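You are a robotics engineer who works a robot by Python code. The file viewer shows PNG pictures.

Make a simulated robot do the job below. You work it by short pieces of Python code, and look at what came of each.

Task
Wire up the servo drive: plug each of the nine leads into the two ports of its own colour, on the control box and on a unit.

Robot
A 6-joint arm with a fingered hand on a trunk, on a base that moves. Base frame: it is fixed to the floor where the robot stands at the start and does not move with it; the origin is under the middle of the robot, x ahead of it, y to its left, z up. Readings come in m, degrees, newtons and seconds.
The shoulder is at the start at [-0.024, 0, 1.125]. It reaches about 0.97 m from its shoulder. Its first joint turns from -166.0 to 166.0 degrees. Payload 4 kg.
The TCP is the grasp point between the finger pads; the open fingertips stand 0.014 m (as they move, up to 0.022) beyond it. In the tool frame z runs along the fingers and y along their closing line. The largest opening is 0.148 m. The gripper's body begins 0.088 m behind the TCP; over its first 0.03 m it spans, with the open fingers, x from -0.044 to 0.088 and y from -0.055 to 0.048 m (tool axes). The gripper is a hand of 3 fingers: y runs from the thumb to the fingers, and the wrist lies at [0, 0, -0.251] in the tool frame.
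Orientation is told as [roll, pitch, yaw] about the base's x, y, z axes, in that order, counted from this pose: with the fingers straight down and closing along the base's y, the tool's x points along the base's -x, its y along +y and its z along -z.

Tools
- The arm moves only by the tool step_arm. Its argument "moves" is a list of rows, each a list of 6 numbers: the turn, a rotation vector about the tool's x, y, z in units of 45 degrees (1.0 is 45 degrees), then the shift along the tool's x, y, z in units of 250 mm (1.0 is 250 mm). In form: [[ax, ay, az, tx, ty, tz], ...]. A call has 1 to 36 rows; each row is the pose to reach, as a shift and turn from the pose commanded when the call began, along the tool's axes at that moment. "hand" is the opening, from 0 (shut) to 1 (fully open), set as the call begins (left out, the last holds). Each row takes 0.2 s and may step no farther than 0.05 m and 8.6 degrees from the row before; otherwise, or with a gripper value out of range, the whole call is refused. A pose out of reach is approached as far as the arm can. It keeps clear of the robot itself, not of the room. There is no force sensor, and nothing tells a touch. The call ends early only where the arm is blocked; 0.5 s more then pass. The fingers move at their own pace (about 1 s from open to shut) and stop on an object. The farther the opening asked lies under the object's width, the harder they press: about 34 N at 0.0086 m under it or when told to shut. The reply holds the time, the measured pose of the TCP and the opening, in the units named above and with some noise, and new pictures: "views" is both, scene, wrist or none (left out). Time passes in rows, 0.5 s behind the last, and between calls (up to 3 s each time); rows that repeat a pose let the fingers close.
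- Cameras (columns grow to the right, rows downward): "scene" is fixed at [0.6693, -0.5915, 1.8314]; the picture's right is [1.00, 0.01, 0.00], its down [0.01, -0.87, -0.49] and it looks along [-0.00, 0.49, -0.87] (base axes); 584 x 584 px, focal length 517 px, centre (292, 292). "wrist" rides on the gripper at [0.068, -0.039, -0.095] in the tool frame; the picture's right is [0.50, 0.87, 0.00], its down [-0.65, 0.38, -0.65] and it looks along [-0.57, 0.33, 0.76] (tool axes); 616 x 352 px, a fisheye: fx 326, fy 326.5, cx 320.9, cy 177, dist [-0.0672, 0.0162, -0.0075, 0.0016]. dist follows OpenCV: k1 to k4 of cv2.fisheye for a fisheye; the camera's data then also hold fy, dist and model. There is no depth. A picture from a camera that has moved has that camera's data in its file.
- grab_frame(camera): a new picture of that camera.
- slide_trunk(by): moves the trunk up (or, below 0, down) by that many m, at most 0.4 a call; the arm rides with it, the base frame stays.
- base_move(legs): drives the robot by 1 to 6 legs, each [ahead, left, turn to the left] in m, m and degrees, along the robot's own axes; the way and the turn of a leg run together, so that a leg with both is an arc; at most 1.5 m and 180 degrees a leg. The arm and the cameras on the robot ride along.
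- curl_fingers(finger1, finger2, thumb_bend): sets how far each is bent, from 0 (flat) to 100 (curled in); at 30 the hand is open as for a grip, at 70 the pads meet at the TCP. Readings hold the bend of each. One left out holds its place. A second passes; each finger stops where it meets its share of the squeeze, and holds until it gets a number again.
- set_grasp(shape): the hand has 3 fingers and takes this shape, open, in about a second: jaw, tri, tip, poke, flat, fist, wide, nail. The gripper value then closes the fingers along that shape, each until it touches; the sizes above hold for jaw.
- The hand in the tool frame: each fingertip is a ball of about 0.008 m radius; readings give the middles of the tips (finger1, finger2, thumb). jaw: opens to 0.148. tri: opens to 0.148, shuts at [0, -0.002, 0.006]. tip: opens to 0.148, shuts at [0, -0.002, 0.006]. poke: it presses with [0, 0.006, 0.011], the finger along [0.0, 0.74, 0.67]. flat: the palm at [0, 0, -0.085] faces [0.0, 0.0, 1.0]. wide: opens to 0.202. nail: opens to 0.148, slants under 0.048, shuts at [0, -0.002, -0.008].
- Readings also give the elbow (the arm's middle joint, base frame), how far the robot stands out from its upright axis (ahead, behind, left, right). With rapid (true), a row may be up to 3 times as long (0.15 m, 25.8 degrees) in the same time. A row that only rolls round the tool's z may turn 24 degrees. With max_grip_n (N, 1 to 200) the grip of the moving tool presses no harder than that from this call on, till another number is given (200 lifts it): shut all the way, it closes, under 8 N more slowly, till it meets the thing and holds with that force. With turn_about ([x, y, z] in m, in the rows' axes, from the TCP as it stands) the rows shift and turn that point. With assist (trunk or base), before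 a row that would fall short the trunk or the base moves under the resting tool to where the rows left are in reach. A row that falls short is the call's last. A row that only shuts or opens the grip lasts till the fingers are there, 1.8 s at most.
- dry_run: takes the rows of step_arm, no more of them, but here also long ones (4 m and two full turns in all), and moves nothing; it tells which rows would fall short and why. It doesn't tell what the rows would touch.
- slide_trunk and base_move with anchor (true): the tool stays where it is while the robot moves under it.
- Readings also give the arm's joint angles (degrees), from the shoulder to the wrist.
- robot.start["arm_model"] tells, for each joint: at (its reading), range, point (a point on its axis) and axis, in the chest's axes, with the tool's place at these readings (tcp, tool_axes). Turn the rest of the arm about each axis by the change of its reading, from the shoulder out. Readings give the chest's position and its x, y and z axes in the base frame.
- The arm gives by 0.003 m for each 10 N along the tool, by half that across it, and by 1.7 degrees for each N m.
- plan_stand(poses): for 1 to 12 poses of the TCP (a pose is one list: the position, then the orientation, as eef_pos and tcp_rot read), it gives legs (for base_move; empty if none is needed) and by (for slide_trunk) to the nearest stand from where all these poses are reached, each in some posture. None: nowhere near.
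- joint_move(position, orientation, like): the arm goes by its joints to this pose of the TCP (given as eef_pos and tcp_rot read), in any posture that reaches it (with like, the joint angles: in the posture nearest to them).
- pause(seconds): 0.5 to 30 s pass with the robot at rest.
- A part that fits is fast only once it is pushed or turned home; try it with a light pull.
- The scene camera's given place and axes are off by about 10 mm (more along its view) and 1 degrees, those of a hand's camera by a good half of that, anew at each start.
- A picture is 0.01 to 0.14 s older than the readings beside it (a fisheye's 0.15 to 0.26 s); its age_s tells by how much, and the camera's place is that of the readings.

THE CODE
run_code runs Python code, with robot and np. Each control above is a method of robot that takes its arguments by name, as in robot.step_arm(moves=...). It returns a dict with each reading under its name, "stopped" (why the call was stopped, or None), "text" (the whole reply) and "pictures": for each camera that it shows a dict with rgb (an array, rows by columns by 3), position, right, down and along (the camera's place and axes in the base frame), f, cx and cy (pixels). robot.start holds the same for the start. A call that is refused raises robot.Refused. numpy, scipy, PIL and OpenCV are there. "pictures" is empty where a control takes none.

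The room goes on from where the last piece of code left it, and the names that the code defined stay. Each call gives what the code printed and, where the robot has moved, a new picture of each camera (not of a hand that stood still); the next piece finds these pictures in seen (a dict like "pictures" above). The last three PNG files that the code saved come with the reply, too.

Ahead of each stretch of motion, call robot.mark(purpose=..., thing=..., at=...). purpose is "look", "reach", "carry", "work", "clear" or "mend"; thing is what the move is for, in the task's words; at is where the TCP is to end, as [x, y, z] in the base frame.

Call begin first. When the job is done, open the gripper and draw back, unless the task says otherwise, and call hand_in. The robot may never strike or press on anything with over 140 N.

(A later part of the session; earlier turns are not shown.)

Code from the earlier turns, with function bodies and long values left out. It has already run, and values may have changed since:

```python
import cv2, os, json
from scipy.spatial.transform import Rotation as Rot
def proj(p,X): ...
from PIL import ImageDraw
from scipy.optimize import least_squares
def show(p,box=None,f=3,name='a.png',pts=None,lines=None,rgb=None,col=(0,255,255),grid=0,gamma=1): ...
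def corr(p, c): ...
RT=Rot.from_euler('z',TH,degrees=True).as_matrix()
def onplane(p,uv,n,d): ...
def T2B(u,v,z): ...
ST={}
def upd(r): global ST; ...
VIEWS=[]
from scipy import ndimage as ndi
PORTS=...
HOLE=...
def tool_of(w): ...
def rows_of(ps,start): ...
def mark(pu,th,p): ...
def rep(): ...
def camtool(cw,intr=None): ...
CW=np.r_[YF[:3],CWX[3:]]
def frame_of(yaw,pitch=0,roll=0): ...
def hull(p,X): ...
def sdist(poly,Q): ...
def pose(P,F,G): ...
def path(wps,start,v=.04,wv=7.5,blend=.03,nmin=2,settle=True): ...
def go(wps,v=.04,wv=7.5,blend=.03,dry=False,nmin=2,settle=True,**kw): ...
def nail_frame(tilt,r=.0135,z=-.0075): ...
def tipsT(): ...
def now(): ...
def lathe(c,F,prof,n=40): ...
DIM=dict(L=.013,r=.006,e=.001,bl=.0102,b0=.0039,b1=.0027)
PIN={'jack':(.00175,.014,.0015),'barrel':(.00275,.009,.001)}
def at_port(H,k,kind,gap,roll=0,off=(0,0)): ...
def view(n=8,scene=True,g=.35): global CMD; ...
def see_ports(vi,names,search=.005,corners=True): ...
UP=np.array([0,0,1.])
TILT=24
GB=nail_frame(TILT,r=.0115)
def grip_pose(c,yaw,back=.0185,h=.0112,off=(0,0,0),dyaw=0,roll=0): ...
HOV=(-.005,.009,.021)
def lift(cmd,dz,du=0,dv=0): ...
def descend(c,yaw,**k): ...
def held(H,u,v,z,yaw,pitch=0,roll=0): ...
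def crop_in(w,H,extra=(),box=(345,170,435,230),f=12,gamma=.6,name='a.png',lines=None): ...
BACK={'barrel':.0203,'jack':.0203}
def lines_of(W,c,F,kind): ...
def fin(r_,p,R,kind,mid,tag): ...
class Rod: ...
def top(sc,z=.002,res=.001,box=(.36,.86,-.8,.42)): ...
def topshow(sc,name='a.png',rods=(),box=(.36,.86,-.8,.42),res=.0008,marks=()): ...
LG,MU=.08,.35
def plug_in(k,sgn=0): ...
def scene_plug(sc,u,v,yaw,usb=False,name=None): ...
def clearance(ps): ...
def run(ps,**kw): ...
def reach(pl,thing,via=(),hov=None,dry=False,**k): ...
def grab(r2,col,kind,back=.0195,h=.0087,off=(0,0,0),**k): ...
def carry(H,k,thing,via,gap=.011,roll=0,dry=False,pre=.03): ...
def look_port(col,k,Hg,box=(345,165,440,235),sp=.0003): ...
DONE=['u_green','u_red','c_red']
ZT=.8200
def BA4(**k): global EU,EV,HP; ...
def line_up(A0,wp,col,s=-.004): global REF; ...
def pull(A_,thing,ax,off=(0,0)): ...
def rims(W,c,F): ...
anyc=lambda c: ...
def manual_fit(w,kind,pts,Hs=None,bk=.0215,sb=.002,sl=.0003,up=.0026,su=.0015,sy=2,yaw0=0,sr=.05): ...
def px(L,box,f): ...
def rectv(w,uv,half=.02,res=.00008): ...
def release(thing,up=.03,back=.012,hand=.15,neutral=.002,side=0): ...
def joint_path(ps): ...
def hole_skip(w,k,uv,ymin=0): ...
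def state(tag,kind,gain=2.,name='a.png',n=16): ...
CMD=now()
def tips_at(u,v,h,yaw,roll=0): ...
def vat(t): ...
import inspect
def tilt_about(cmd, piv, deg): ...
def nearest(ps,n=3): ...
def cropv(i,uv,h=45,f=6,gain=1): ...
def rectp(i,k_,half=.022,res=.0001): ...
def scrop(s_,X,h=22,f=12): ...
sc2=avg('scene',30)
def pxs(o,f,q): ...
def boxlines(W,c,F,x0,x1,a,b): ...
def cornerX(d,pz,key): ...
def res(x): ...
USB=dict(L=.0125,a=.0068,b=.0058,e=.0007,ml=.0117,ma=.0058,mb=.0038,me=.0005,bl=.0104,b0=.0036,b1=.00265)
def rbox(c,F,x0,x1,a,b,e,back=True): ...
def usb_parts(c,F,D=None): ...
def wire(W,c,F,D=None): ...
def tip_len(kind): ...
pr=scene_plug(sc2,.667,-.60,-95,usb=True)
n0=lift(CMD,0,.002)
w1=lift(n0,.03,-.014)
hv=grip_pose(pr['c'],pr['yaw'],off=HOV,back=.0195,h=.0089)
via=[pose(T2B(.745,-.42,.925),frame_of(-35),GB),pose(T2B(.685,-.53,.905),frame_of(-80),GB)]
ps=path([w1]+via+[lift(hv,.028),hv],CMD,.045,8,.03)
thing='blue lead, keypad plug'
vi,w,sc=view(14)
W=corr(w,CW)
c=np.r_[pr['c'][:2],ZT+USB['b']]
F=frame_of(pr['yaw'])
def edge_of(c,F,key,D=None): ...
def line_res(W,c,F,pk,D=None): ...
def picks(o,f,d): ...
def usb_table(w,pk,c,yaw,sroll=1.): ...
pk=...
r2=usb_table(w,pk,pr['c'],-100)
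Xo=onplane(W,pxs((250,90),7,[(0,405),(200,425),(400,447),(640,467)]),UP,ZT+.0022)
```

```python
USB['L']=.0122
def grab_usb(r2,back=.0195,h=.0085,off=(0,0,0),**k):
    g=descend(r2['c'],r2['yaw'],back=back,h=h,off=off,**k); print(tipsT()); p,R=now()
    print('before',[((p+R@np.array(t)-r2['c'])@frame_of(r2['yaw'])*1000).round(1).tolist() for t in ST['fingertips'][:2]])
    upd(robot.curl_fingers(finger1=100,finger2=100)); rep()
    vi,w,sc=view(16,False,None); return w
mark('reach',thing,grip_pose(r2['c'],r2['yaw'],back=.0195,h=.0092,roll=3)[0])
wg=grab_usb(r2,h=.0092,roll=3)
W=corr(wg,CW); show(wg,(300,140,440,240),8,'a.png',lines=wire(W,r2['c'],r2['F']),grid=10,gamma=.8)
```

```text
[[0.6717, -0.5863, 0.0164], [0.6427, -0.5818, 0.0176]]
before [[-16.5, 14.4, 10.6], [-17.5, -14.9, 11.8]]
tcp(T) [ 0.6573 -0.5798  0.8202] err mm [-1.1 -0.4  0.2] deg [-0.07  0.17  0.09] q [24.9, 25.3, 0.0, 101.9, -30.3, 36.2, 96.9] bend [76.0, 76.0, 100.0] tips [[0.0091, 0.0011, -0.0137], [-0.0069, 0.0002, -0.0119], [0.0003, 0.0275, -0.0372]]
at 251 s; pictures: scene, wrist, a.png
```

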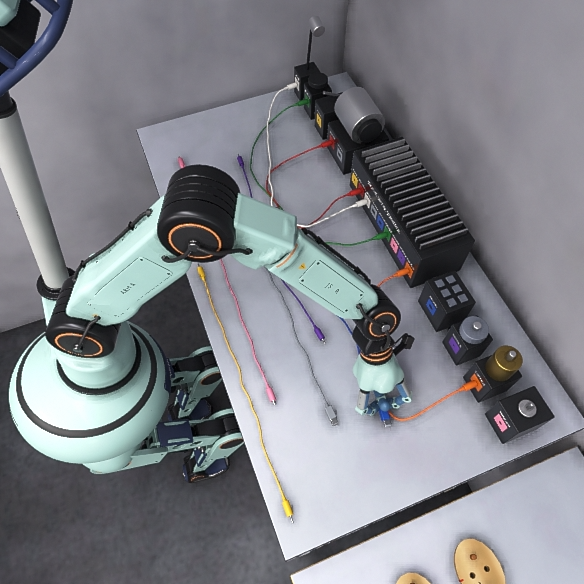

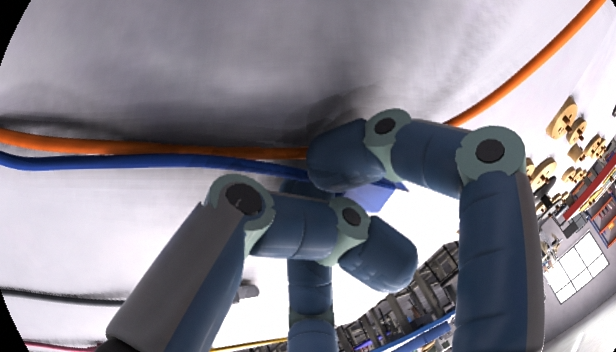

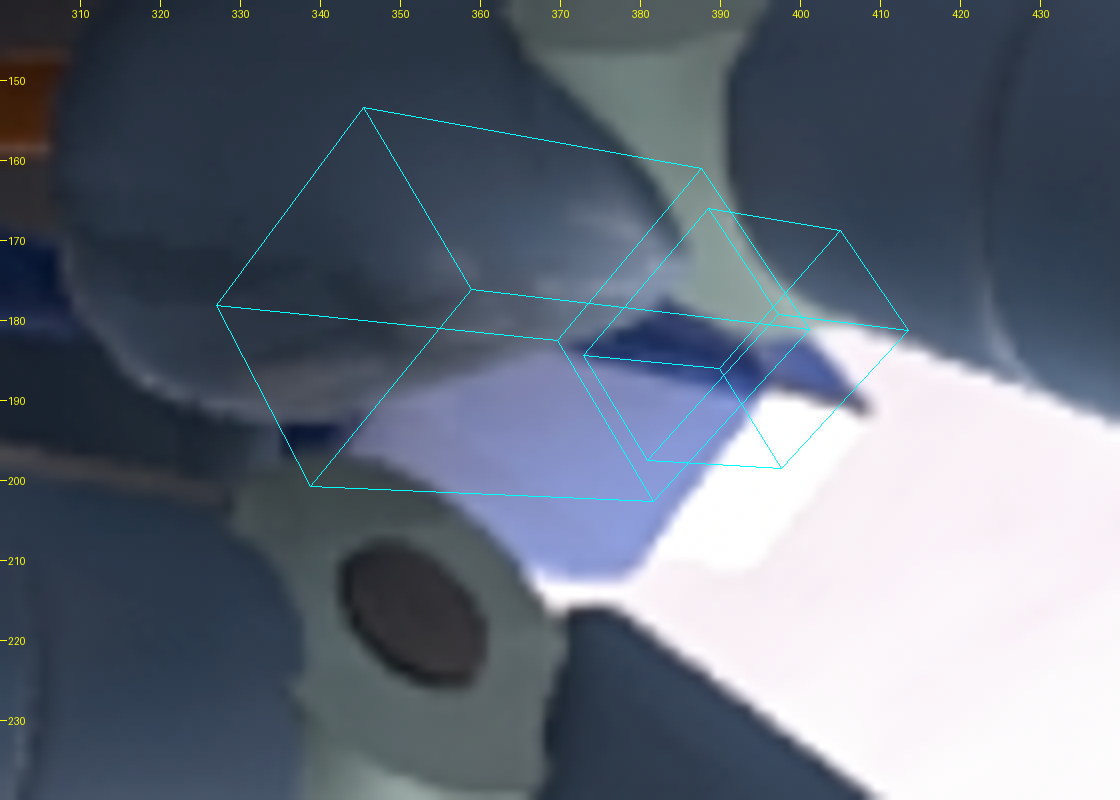

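```python
def usb_hand(w,pk,Hs=None,bk=.0215,sb=.002,sl=.0004,up=.003,su=.0015,sy=4,sr=8,sp=.4,quiet=False):
    p,R=tool_of(w); W=corr(w,CW); mid=np.array(w['st']['fingertips'][:2]).mean(0); F0=nail_frame(TILT-2)[1] if Hs is None else Hs['Ft']; c0=mid+F0@[bk,0,-up] if Hs is None else Hs['ct']
    def cf(x): return p+R@(c0+x[:3]),R@Rot.from_rotvec(x[3:]*20).as_matrix()@F0
    def f(x):
        c,F=cf(x); Ft=R.T@F; l=np.array([1.,0,0])-Ft[:,0]*Ft[0,0]; q=(mid-R.T@(c-p))@np.array([Ft[:,0],l,np.cross(Ft[:,0],l)]).T
        return np.r_[line_res(W,c,F,pk)/sp,q[1]/sl,(q[2]-up)/su,Ft[0,0]/np.radians(sy),(q[0]+bk)/sb,Ft[0,2]/np.radians(sr)]
    o=least_squares(f,np.zeros(6),x_scale=.001); c,F=cf(o.x); E=np.array([(0,)+tuple(q) for Q in pk.values() for q in Q]); r_=dict(c=c,F=F,E=E,W=W,n=len(E),rms=np.sqrt(np.mean(o.fun[:len(E)]**2))*sp)
    cov=np.linalg.inv(o.jac.T@o.jac); r_=fin(r_,p,R,'usb',mid,'box'); r_['piv']=r_['ct']-r_['Ft'][:,0]*BACK['usb']
    print((o.fun*np.r_[[sp]*len(E),[1]*5]).round(1),'sd mm',(np.sqrt(np.diag(cov))[:3]*1000).round(1),'deg',np.degrees(np.sqrt(np.diag(cov))[3:]*20).round(1)); return r_
pk=picks((300,140),8,{'bx++':[(580,350),(740,385)],'b+y+':[(752,410),(645,560)],'bx-+':[(550,580),(610,581)],'b-y+':[(350,425),(335,450)],'m+y+':[(850,435),(770,550)],'mx-+':[(680,566),(740,572)],'mx++':[(790,392),(850,410)],'m++z':[(820,345),(865,398)]})
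Hg=usb_hand(wg,pk)
crop_in(wg,Hg,box=(325,160,425,225),f=11,gamma=1.3,lines=wire(Hg['W'],Hg['c'],Hg['F']))
show(wg,(150,100,340,220),6,'b.png',gamma=.6)
vi,w,sc=view(4,True,None); topshow(sc,'c.png',res=.001)
```

```text
box tip [-1.7 41.3  6.6] px [397.1 196. ] c rel. tips [21.1  0.6 -3.3] yaw -3.5 tilt 21.1 roll 11.4 rms 0.49 n 16 world [ 0.6547 -0.5962  0.8299] [-100.3    2.8   -8.4]
[-0.1 -0.1  0.6  0.3  0.1  0.9 -0.1 -0.3  0.4 -0.1 -1.  -0.7  0.1 -0.5
  0.7  0.4  0.1  0.3 -0.9  0.2  1.4] sd mm [0.3 0.3 0.5] deg [0.3 0.6 0.5]
at 251 s; pictures: a.png, b.png, c.png
```

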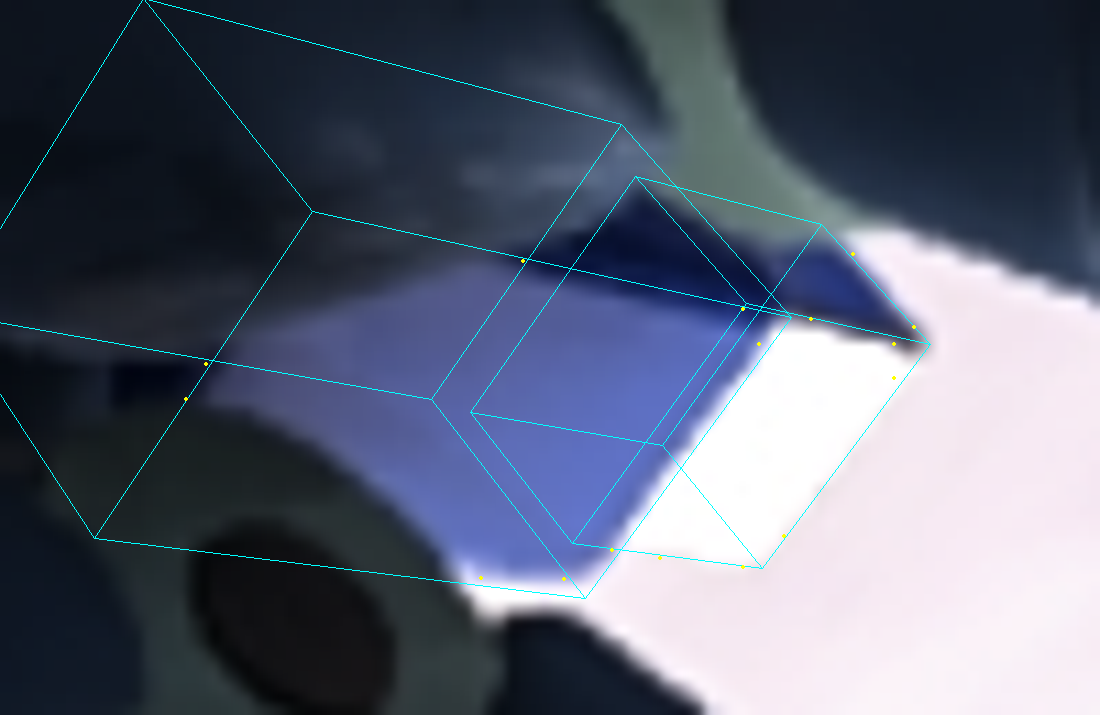

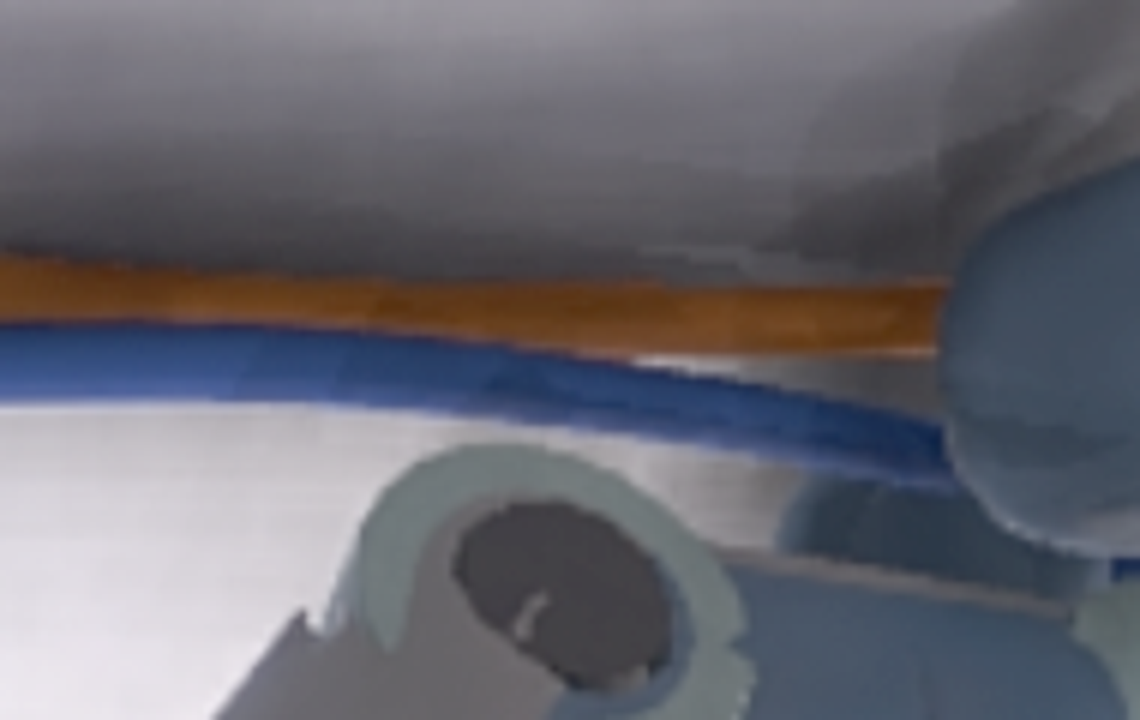

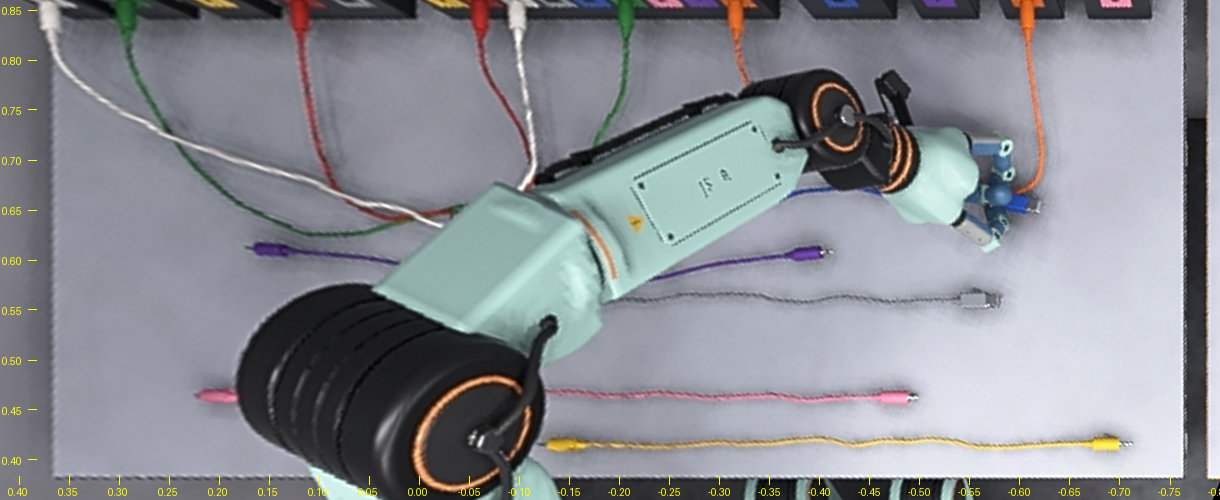

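```python
print([a for a in dir(Rod) if not a.startswith('__')],LG,MU)
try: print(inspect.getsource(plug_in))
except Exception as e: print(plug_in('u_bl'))
show(VIEWS[105][0],(540,50,616,150),10,'a.png',gamma=.8)
# latest scene picture that shows the blue left plug
for i in range(len(VIEWS)-1,90,-1):
    s_=VIEWS[i][1]
    if s_ is None: continue
    t=top(s_,res=.001,box=(.6,.7,-.14,0)).reshape(-1,3).astype(float); nb=((t[:,2]>t[:,0]*1.8)&(t[:,2]>t[:,1]*1.5)).sum()
    print(i,nb,end='; ')
```

```text
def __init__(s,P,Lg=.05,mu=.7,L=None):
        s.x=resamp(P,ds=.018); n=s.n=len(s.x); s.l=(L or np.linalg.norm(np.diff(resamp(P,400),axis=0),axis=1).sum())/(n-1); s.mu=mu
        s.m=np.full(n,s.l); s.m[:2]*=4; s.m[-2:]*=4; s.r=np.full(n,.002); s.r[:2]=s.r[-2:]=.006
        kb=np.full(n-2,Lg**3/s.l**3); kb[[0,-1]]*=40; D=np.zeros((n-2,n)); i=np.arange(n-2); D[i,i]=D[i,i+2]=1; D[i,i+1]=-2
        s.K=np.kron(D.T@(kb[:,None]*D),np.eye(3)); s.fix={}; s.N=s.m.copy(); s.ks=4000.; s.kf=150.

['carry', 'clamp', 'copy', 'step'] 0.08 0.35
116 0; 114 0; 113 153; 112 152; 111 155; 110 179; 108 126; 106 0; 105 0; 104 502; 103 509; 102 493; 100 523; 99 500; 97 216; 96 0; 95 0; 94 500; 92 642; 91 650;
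at 251 s; pictures: a.png
```

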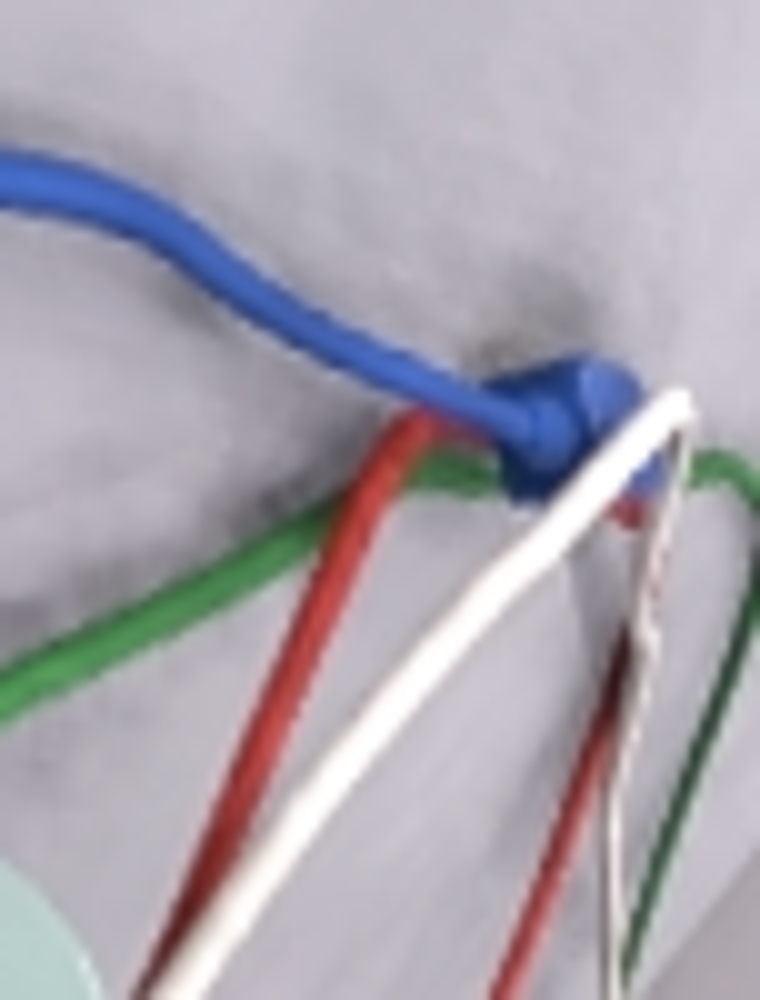

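```python
topshow(VIEWS[104][1],'a.png',box=(.52,.86,-.34,.14),res=.0004)
blue=np.array([(.640,-.053,.006),(.646,-.08,.006),(.655,-.12,.002),(.668,-.2,.002),(.668,-.28,.002),(.679,-.38,.002),(.676,-.43,.002),(.664,-.5,.002),(.659,-.57,.007),(.653,-.608,.009)])
import time
cands={'A':[(.650,-.62,.04,-97),(.655,-.72,.09,-92),(.66,-.74,.16,-80),(.70,-.64,.19,-40),(.75,-.52,.13,-5),(.775,-.45,.07,0)],
       'B':[(.650,-.62,.04,-97),(.655,-.72,.07,-92),(.665,-.76,.12,-70),(.71,-.68,.15,-20),(.76,-.54,.11,10),(.78,-.45,.065,5)],
       'C':[(.650,-.62,.04,-97),(.655,-.70,.12,-92),(.67,-.70,.2,-60),(.72,-.60,.2,-10),(.76,-.50,.12,10),(.78,-.445,.065,5)]}
rods=[]
for (n_,wp),c_ in zip(cands.items(),[(255,0,0),(0,255,0),(255,255,0)]):
    t0=time.time(); rd=Rod(blue,LG,MU); rd.carry(1,wp[:3]); e1=rd.x[0].round(3); rd.carry(1,wp[3:]+plug_in('u_bl')); d=rd.x[0]-rd.x[2]; print(n_,e1,rd.x[0].round(3),'yaw %.0f'%np.degrees(np.arctan2(d[1],d[0])),'%.1fs'%(time.time()-t0)); rods.append((rd.x,c_))
topshow(VIEWS[104][1],'b.png',rods,res=.001)
```

```text
A [ 0.655 -0.247  0.006] [ 0.666 -0.247  0.006] yaw 49 1.5s
B [ 0.655 -0.248  0.006] [ 0.666 -0.248  0.006] yaw 48 1.6s
C [ 0.655 -0.237  0.006] [ 0.666 -0.24   0.006] yaw 50 1.7s
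at 251 s; pictures: a.png, b.png
```

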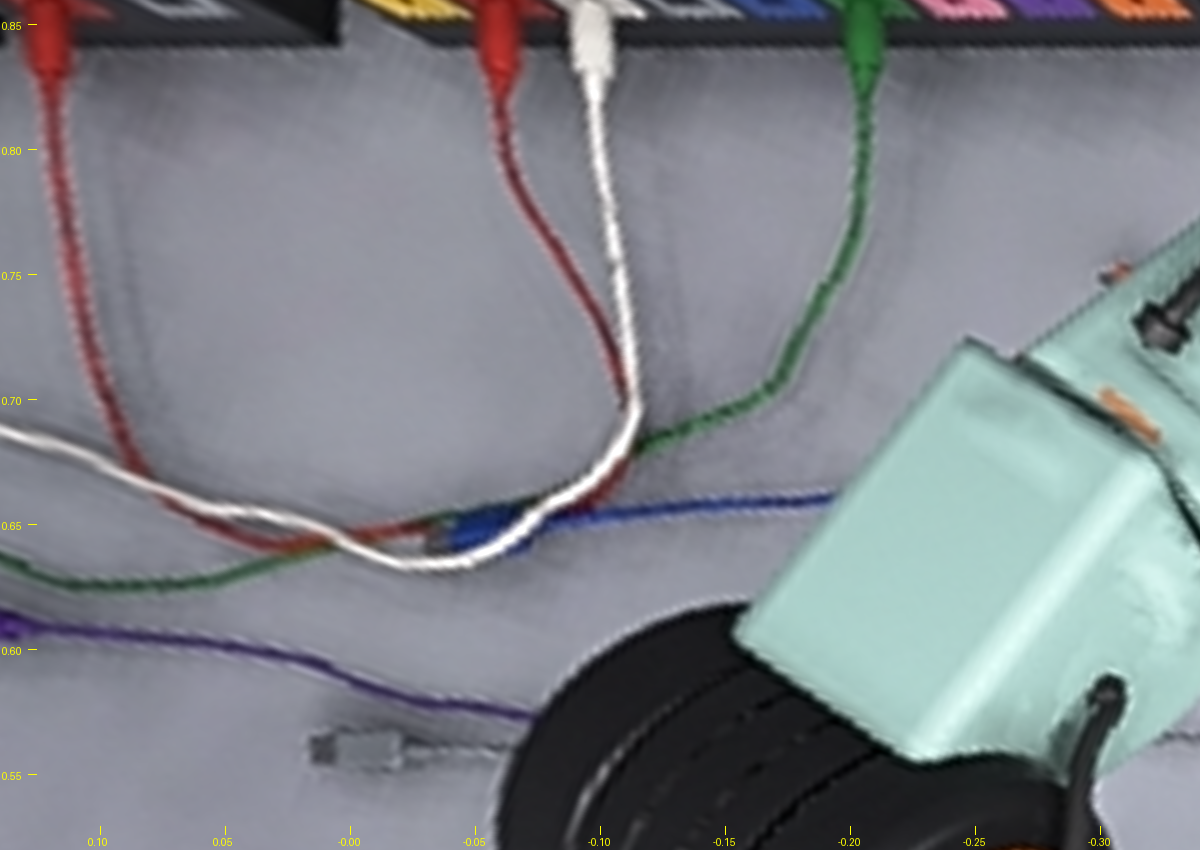

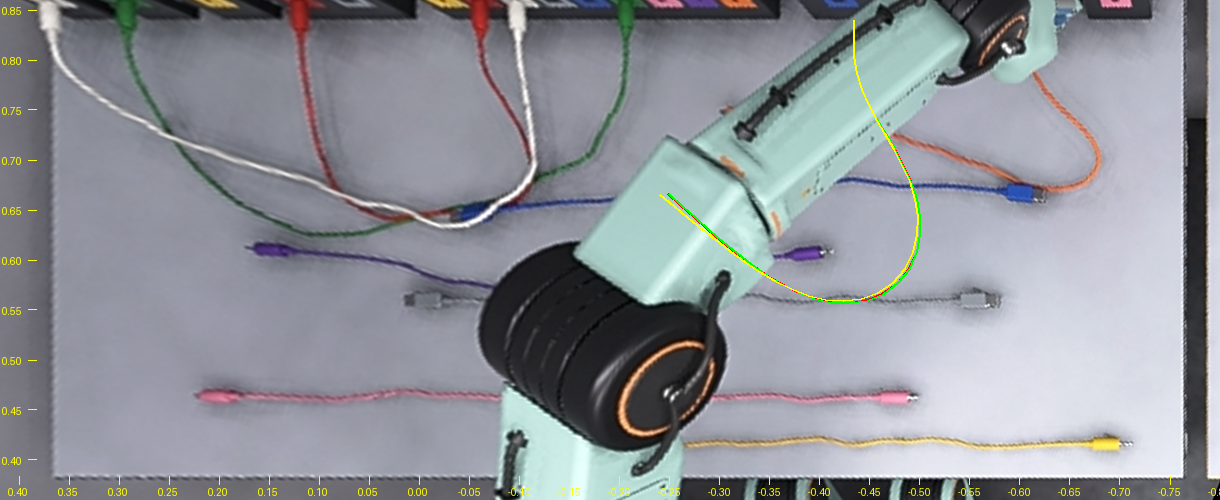

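```python
cands={'A':[(.650,-.62,.04,-97),(.655,-.68,.08,-92),(.665,-.69,.13,-75),(.71,-.62,.15,-35),(.755,-.52,.115,0),(.778,-.45,.07,0)],
       'B':[(.655,-.62,.04,-97),(.67,-.67,.08,-85),(.70,-.68,.13,-55),(.74,-.61,.14,-15),(.77,-.52,.11,10),(.78,-.45,.065,5)],
       'C':[(.655,-.62,.05,-97),(.67,-.65,.11,-85),(.70,-.64,.16,-55),(.735,-.58,.16,-15),(.765,-.50,.11,10),(.78,-.445,.065,5)]}
rods=[]
for (n_,wp),c_ in zip(cands.items(),[(255,0,0),(0,255,0),(255,255,0)]):
    rd=Rod(blue,LG,MU); rd.carry(1,wp[:3]); e1=rd.x[0].round(3); rd.carry(1,wp[3:]+plug_in('u_bl')); d=rd.x[0]-rd.x[2]; y_=np.degrees(np.arctan2(d[1],d[0])); print(n_,e1,rd.x[0].round(3),'yaw %.0f'%y_); rods.append((rd.x.copy(),c_))
    if n_=='A':
        q=rd.x[0]; rd.carry(0,[(q[0]+.01,q[1],.04,y_),(.74,-.19,.075,25)]+plug_in('c_bl')); rods.append((rd.x.copy(),(0,255,255)))
topshow(VIEWS[104][1],'b.png',rods,res=.001)
```

```text
A [ 0.654 -0.181  0.006] [ 0.665 -0.178  0.006] yaw 56
B [ 0.654 -0.179  0.006] [ 0.665 -0.177  0.006] yaw 57
C [ 0.653 -0.155  0.006] [ 0.663 -0.153  0.006] yaw 61
at 251 s; pictures: b.png
```

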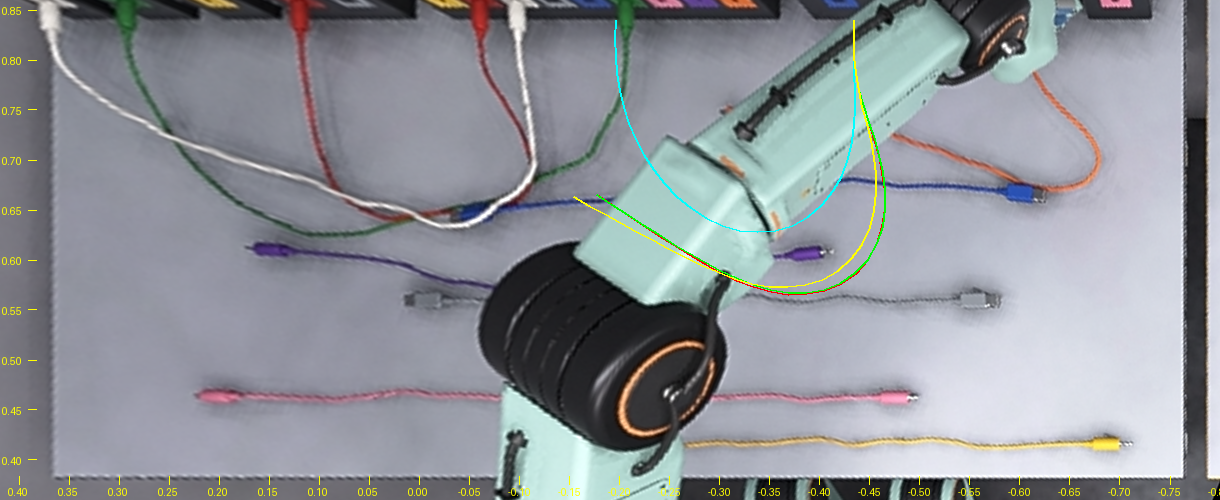

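```python
k='u_bl'
mark('carry',thing,at_port(Hg,k,'usb',-.009)[0])
go([held(Hg,.653,-.602,ZT+.022,-99,0,-8),held(Hg,.652,-.625,ZT+.042,-97,0,-7)],v=.02,blend=.015)
vi,w,sc=view(12,True); rep(); show(w,None,2,'a.png'); show(w,(325,160,425,225),11,'b.png',gamma=1.3,lines=wire(camtool(CW),Hg['ct'],Hg['Ft']))
```

```text
tcp(T) [ 0.6531 -0.6085  0.8536] err mm [-0.6 -0.3  0.3] deg [ 0.03  0.27 -0.09] q [30.1, 22.6, 0.0, 99.9, -20.2, 36.4, 80.6] bend [76.0, 76.0, 100.0] tips [[0.0091, 0.0011, -0.0137], [-0.0065, 0.0002, -0.0127], [0.0007, 0.0283, -0.0395]]
at 253 s; pictures: scene, wrist, a.png, b.png
```

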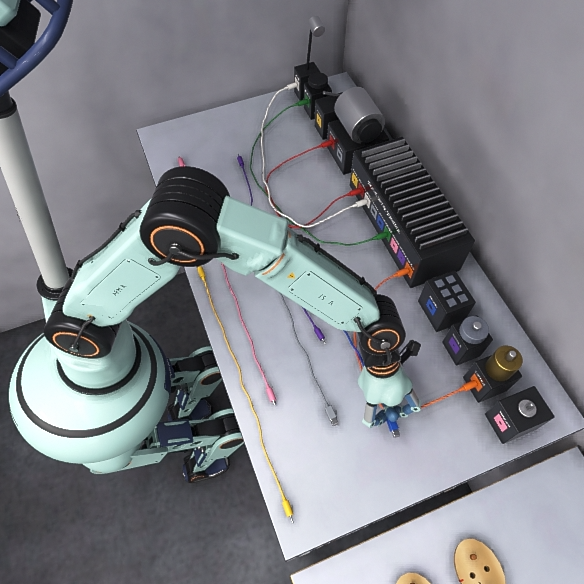

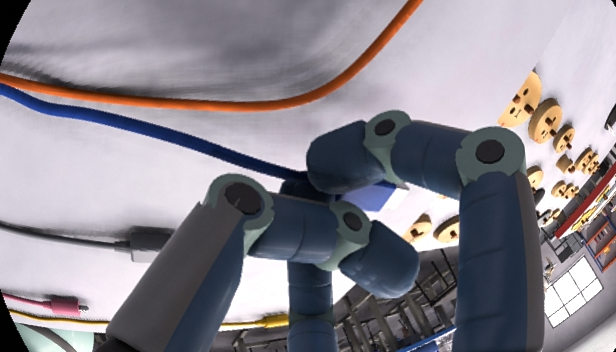

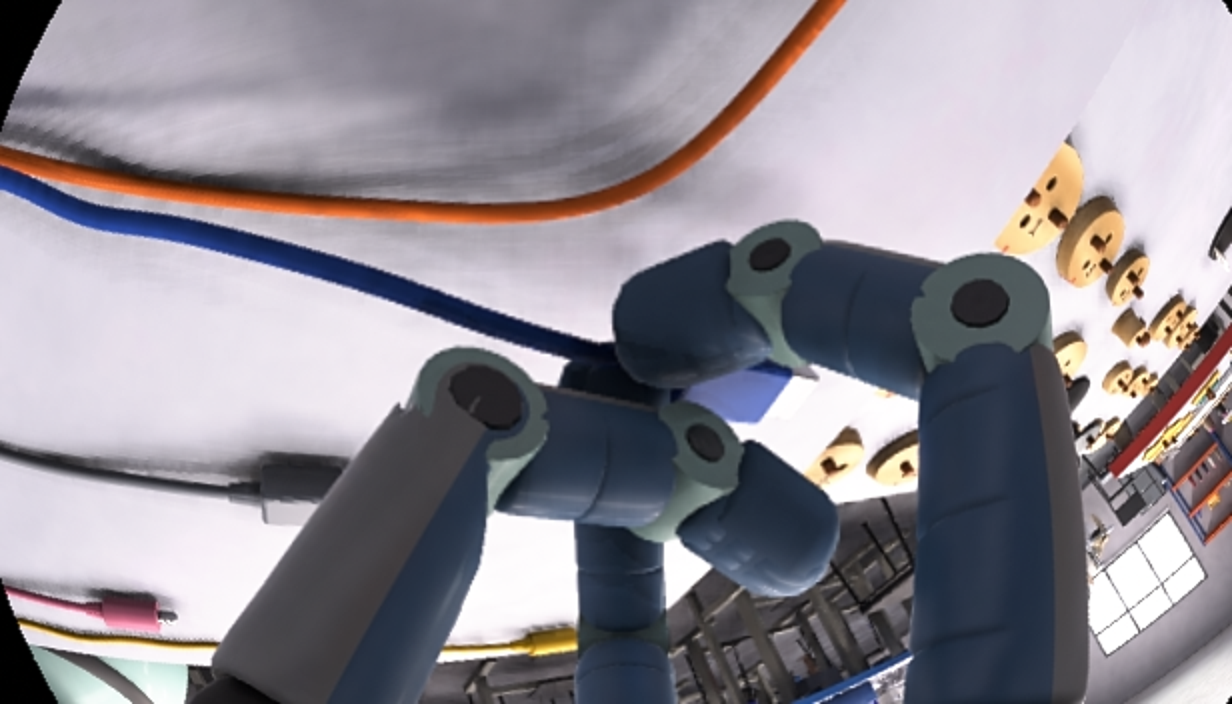

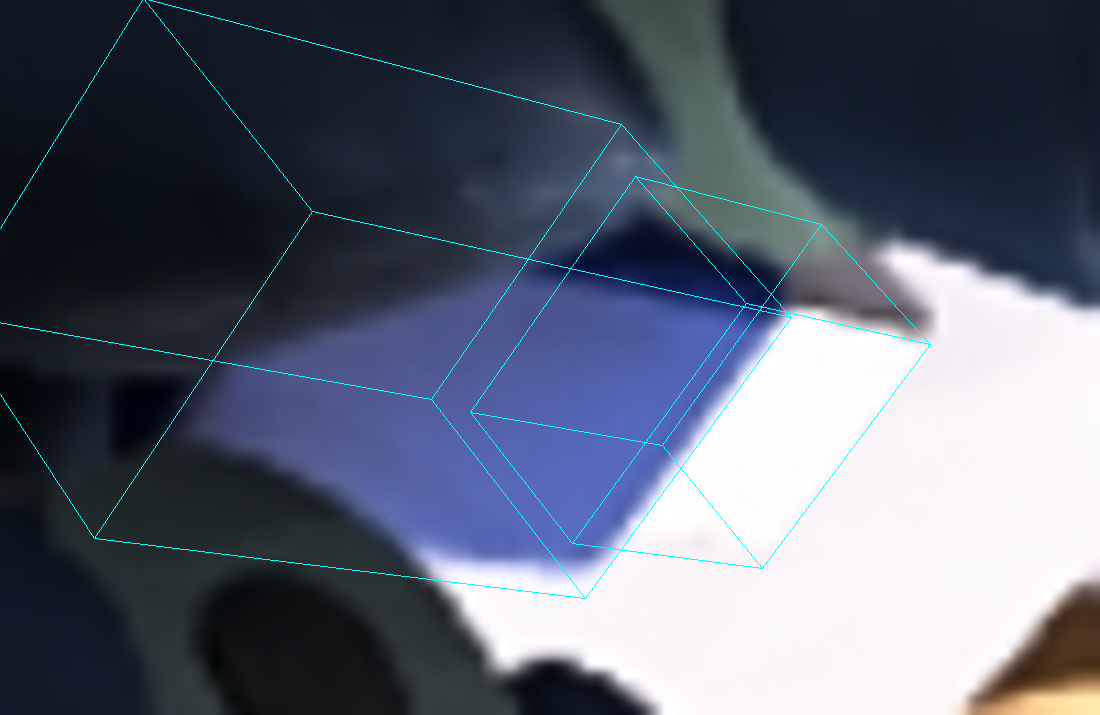

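```python
viaA=[(.654,-.70,.08,-92),(.665,-.715,.135,-75),(.71,-.635,.155,-35),(.753,-.525,.115,0)]
carry(Hg,k,thing,viaA,dry=True,pre=.034)
rd=Rod(blue,LG,MU); rd.carry(1,[(.652,-.625,.042,-97)]+viaA+plug_in('u_bl')); print(rd.x[0].round(3))
wps=[held(Hg,q[0],q[1],ZT+q[2],q[3]) for q in viaA]+[at_port(Hg,k,'usb',.034),at_port(Hg,k,'usb',.011)]
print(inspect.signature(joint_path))
try: print(joint_path(path(wps,CMD,.04,7.5,.025)))
except Exception as e: print(e)
```

```text
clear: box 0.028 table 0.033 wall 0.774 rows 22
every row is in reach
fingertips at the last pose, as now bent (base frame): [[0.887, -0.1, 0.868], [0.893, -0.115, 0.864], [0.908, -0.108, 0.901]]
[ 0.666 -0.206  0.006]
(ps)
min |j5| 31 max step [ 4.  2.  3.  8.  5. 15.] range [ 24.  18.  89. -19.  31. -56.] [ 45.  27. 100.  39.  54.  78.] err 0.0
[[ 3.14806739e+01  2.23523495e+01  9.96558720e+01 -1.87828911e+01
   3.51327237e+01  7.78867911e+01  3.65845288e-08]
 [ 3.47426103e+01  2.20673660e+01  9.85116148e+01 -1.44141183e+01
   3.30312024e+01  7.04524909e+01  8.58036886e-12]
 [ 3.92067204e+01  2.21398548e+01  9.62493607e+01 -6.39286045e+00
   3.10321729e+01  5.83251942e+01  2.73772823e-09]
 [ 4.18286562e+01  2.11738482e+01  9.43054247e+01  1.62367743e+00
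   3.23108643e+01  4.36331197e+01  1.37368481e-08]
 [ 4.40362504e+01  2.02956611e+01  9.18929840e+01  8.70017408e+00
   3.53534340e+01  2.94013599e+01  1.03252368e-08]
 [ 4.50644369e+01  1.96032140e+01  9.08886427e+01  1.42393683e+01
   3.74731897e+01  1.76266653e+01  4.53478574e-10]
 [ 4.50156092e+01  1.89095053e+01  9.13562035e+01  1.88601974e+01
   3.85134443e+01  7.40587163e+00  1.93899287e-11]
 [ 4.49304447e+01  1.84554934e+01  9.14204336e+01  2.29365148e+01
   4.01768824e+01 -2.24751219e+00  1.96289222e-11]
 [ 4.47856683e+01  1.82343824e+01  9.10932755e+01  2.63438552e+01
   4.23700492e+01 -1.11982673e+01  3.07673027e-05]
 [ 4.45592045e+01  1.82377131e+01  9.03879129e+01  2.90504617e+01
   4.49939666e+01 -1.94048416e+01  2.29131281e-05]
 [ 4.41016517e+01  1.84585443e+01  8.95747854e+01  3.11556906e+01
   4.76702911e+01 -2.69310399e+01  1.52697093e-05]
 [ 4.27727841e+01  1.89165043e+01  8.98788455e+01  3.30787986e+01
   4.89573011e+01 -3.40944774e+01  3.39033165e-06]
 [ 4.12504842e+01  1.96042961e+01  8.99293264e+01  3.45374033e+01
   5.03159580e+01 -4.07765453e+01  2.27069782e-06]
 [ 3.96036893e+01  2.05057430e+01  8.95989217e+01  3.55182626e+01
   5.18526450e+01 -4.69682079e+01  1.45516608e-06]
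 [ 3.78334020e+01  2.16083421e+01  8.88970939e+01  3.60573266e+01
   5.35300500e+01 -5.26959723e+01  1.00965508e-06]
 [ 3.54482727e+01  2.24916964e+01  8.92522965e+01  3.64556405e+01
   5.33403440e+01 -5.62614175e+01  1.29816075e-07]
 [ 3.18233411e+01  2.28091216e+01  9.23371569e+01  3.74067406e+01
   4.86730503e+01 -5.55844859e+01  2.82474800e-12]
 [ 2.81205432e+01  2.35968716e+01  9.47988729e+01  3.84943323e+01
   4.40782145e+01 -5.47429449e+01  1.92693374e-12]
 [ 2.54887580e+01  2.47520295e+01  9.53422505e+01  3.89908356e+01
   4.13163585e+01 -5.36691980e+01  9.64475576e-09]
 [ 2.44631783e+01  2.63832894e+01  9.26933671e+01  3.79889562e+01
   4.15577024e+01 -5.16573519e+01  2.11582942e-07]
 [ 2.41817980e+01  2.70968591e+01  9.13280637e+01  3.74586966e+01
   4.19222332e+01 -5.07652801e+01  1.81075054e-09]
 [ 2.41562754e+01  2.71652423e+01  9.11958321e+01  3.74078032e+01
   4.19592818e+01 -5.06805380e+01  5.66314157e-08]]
at 253 s; pictures: scene, wrist
```

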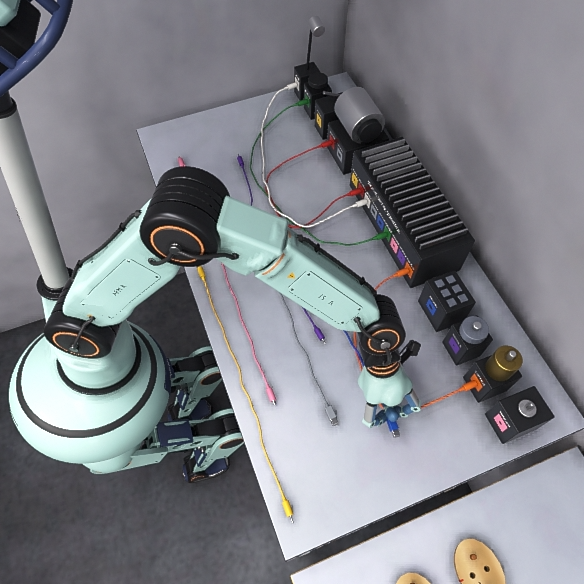

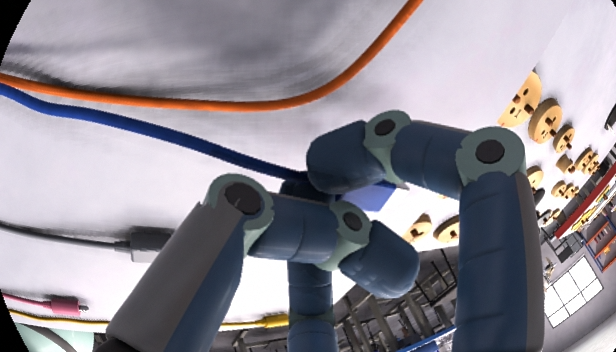

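```python
def carry(H,k,thing,via,gap=.011,roll=0,dry=False,pre=.03,off=(0,0),v=.04):
    kind=H['kind']; wps=[held(H,q[0],q[1],ZT+q[2],q[3],0,roll*(q[4] if len(q)>4 else 0)) for q in via]+[at_port(H,k,kind,pre,roll=roll,off=(off[0],off[1]+.003)),at_port(H,k,kind,gap,roll=roll,off=off)]
    ps=path(wps,CMD,v,7.5,.025); clearance(ps)
    if dry:
        for i in range(0,len(ps),36): print(robot.dry_run(moves=rows_of(ps[i:i+36],CMD))['text'][:400])
        return
    mark('carry',thing,at_port(H,k,kind,-.009,roll=roll)[0]); run(ps); rep()
carry(Hg,k,thing,viaA,gap=.017,pre=.036,off=(0,-.002),v=.035)
vi,w,sc=view(24,True); see_ports(vi,[a for a in PORTS if a not in DONE]); BA4(); W=corr(w,CW)
show(w,(335,160,465,245),9,'a.png',gamma=.8,grid=10); topshow(sc,'b.png',res=.001)
```

```text
clear: box 0.034 table 0.031 wall 0.774 rows 23
tcp(T) [ 0.7827 -0.4344  0.8522] err mm [-0.5 -1.2 -0.3] deg [-0.17  0.14 -0.03] q [24.4, 26.5, 0.0, 92.9, 38.0, 41.2, -51.7] bend [76.0, 76.0, 100.0] tips [[0.0091, 0.0011, -0.0137], [-0.0065, 0.0002, -0.0127], [0.0007, 0.0283, -0.0395]]
['u_bl 0.91 [0.1 1.4]']
cost 191.5 n 660 CW [ 0.0012  0.0014  0.0031 -0.0001  0.0033 -0.0029] sd [0.0002 0.0007 0.0006 0.0006 0.0008 0.0006]
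  TH 22.12 U0 0.8412 ZP 0.8633 ZA 0.8254 [0.001  0.0006 0.0008 0.0008] stand [-0.0022 -0.0026  0.0027  0.0042 -0.0037  0.0098 -0.0011  0.0001 -0.0012] intr [-0.  0.  0.] HS 0.01460 pitch 0.03498
at 258 s; pictures: scene, wrist, a.png, b.png
```

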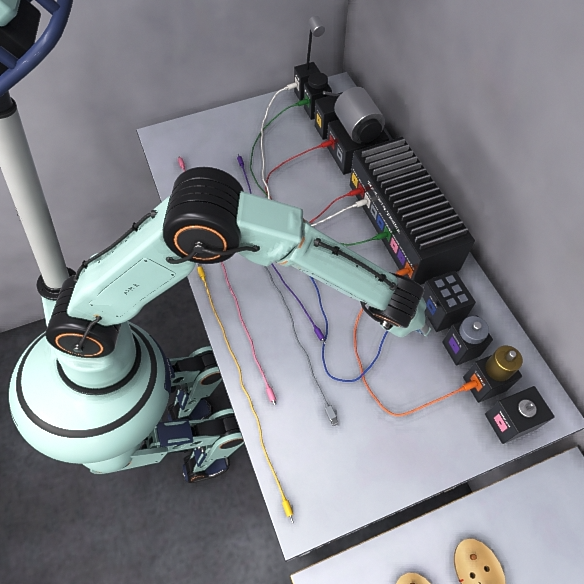

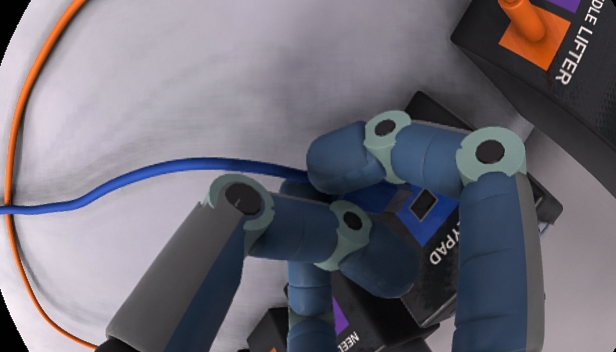

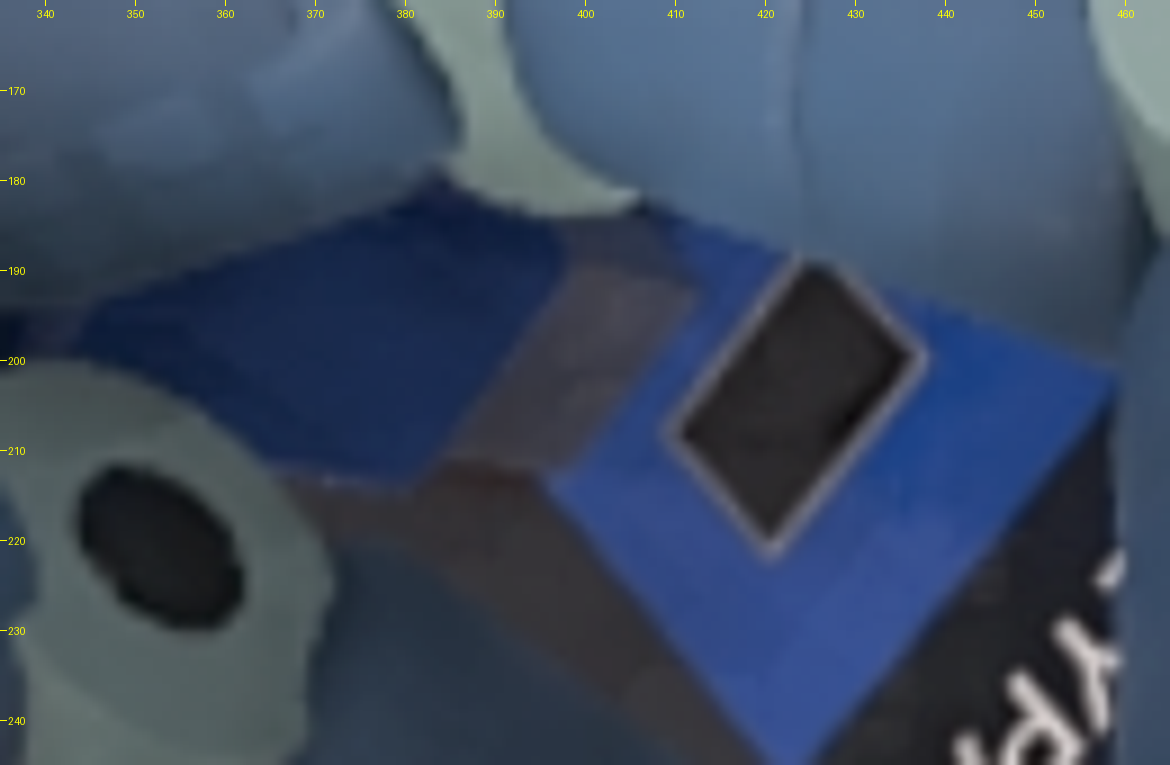

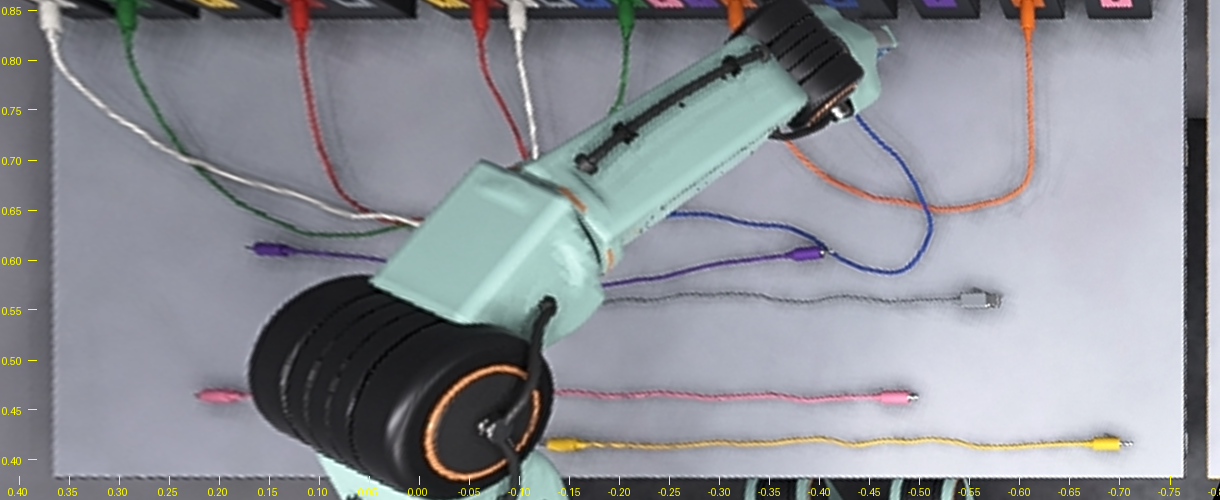

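```python
def snap_edges(w,segs,rng=2.,step=1.5,sig=.6):
    # segs: {key:[(p0,p1),...]} rough segments in pixels; each sample moves to the strongest colour step along the normal
    im=np.log(cv2.GaussianBlur(w['f32'].astype(np.float32),(0,0),sig)+15); out={}
    for key,Q in segs.items():
        a,b=np.array(Q[0]),np.array(Q[1]); L=np.linalg.norm(b-a); t=(b-a)/L; n=np.array([t[1],-t[0]]); ss=np.arange(-rng-.5,rng+.51,.1); pts=[]
        for s_ in np.linspace(0,L,max(2,int(L/step/1.5)+1)):
            P=(a+s_*t)[None,None]+ss[:,None,None]*n+np.array([-.8,0,.8])[None,:,None]*t-.5
            pr_=np.stack([ndi.map_coordinates(im[...,c],[P[...,1],P[...,0]],order=3) for c in range(3)],-1).mean(1); g=np.linalg.norm(pr_[10:]-pr_[:-10],axis=1); i=g.argmax()
            if 0<i<len(g)-1: pts.append(a+s_*t+ss[i+5]*n)
        if pts: out[key]=pts
    return out
def enh(w,box,f,name='a.png',lines=None,pts=None,lo=1,hi=92):
    a=w['f32'][box[1]:box[3],box[0]:box[2]]; l,h=np.percentile(a,lo),np.percentile(a,hi); rgb=(np.clip((w['f32']-l)/(h-l),0,1)**.7*255).astype(np.uint8)
    im=show(w,box,f,None,rgb=rgb,lines=lines,grid=10); d=ImageDraw.Draw(im)
    for e in (pts if pts is not None else []): x_,y_=(e[0]-box[0])*f,(e[1]-box[1])*f; d.ellipse([x_-1.5,y_-1.5,x_+1.5,y_+1.5],fill=(255,255,0))
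    if name: im.save(name)
    return im
sg=picks((335,160),9,{'b+y+':[(555,285),(440,450)],'bx-+':[(290,470),(390,484)],'b-y+':[(90,320),(72,350)],'m+y+':[(690,310),(590,450)],'mx-+':[(460,460),(540,470)],'mx++':[(590,268),(680,285)],'m++z':[(668,235),(695,275)],'b++z':[(555,228),(568,250)]})
pk=snap_edges(w,sg); H=usb_hand(w,pk,Hg)
enh(w,(340,175,445,230),11,'a.png',lines=wire(W,H['c'],H['F']),pts=H['E'][:,1:]); enh(w,(340,175,445,230),11,'b.png',hi=75)
```

```text
box tip [-2.2 43.8  7. ] px [400.5 198. ] c rel. tips [23.5  1.3 -5.4] yaw -4.0 tilt 18.3 roll 14.7 rms 0.77 n 39 world [ 0.8025 -0.4347  0.8605] [-1.1  2.6 -3.2]
[ 0.5  0.6  0.8  0.7  0.7  0.7  0.8  1.1  0.9  0.8  0.3  0.3  0.   0.3
  0.3 -0.5 -2.2 -1.  -0.7 -0.7 -0.6 -0.5 -0.5 -0.3 -0.1  0.2 -0.8 -0.6
 -0.8 -1.1 -0.2  0.4  0.   0.5  0.3  2.1 -0.3  0.1 -1.   0.4  1.7 -1.
 -1.   1.8] sd mm [0.3 0.3 0.4] deg [0.3 0.8 0.4]
at 258 s; pictures: a.png, b.png
```

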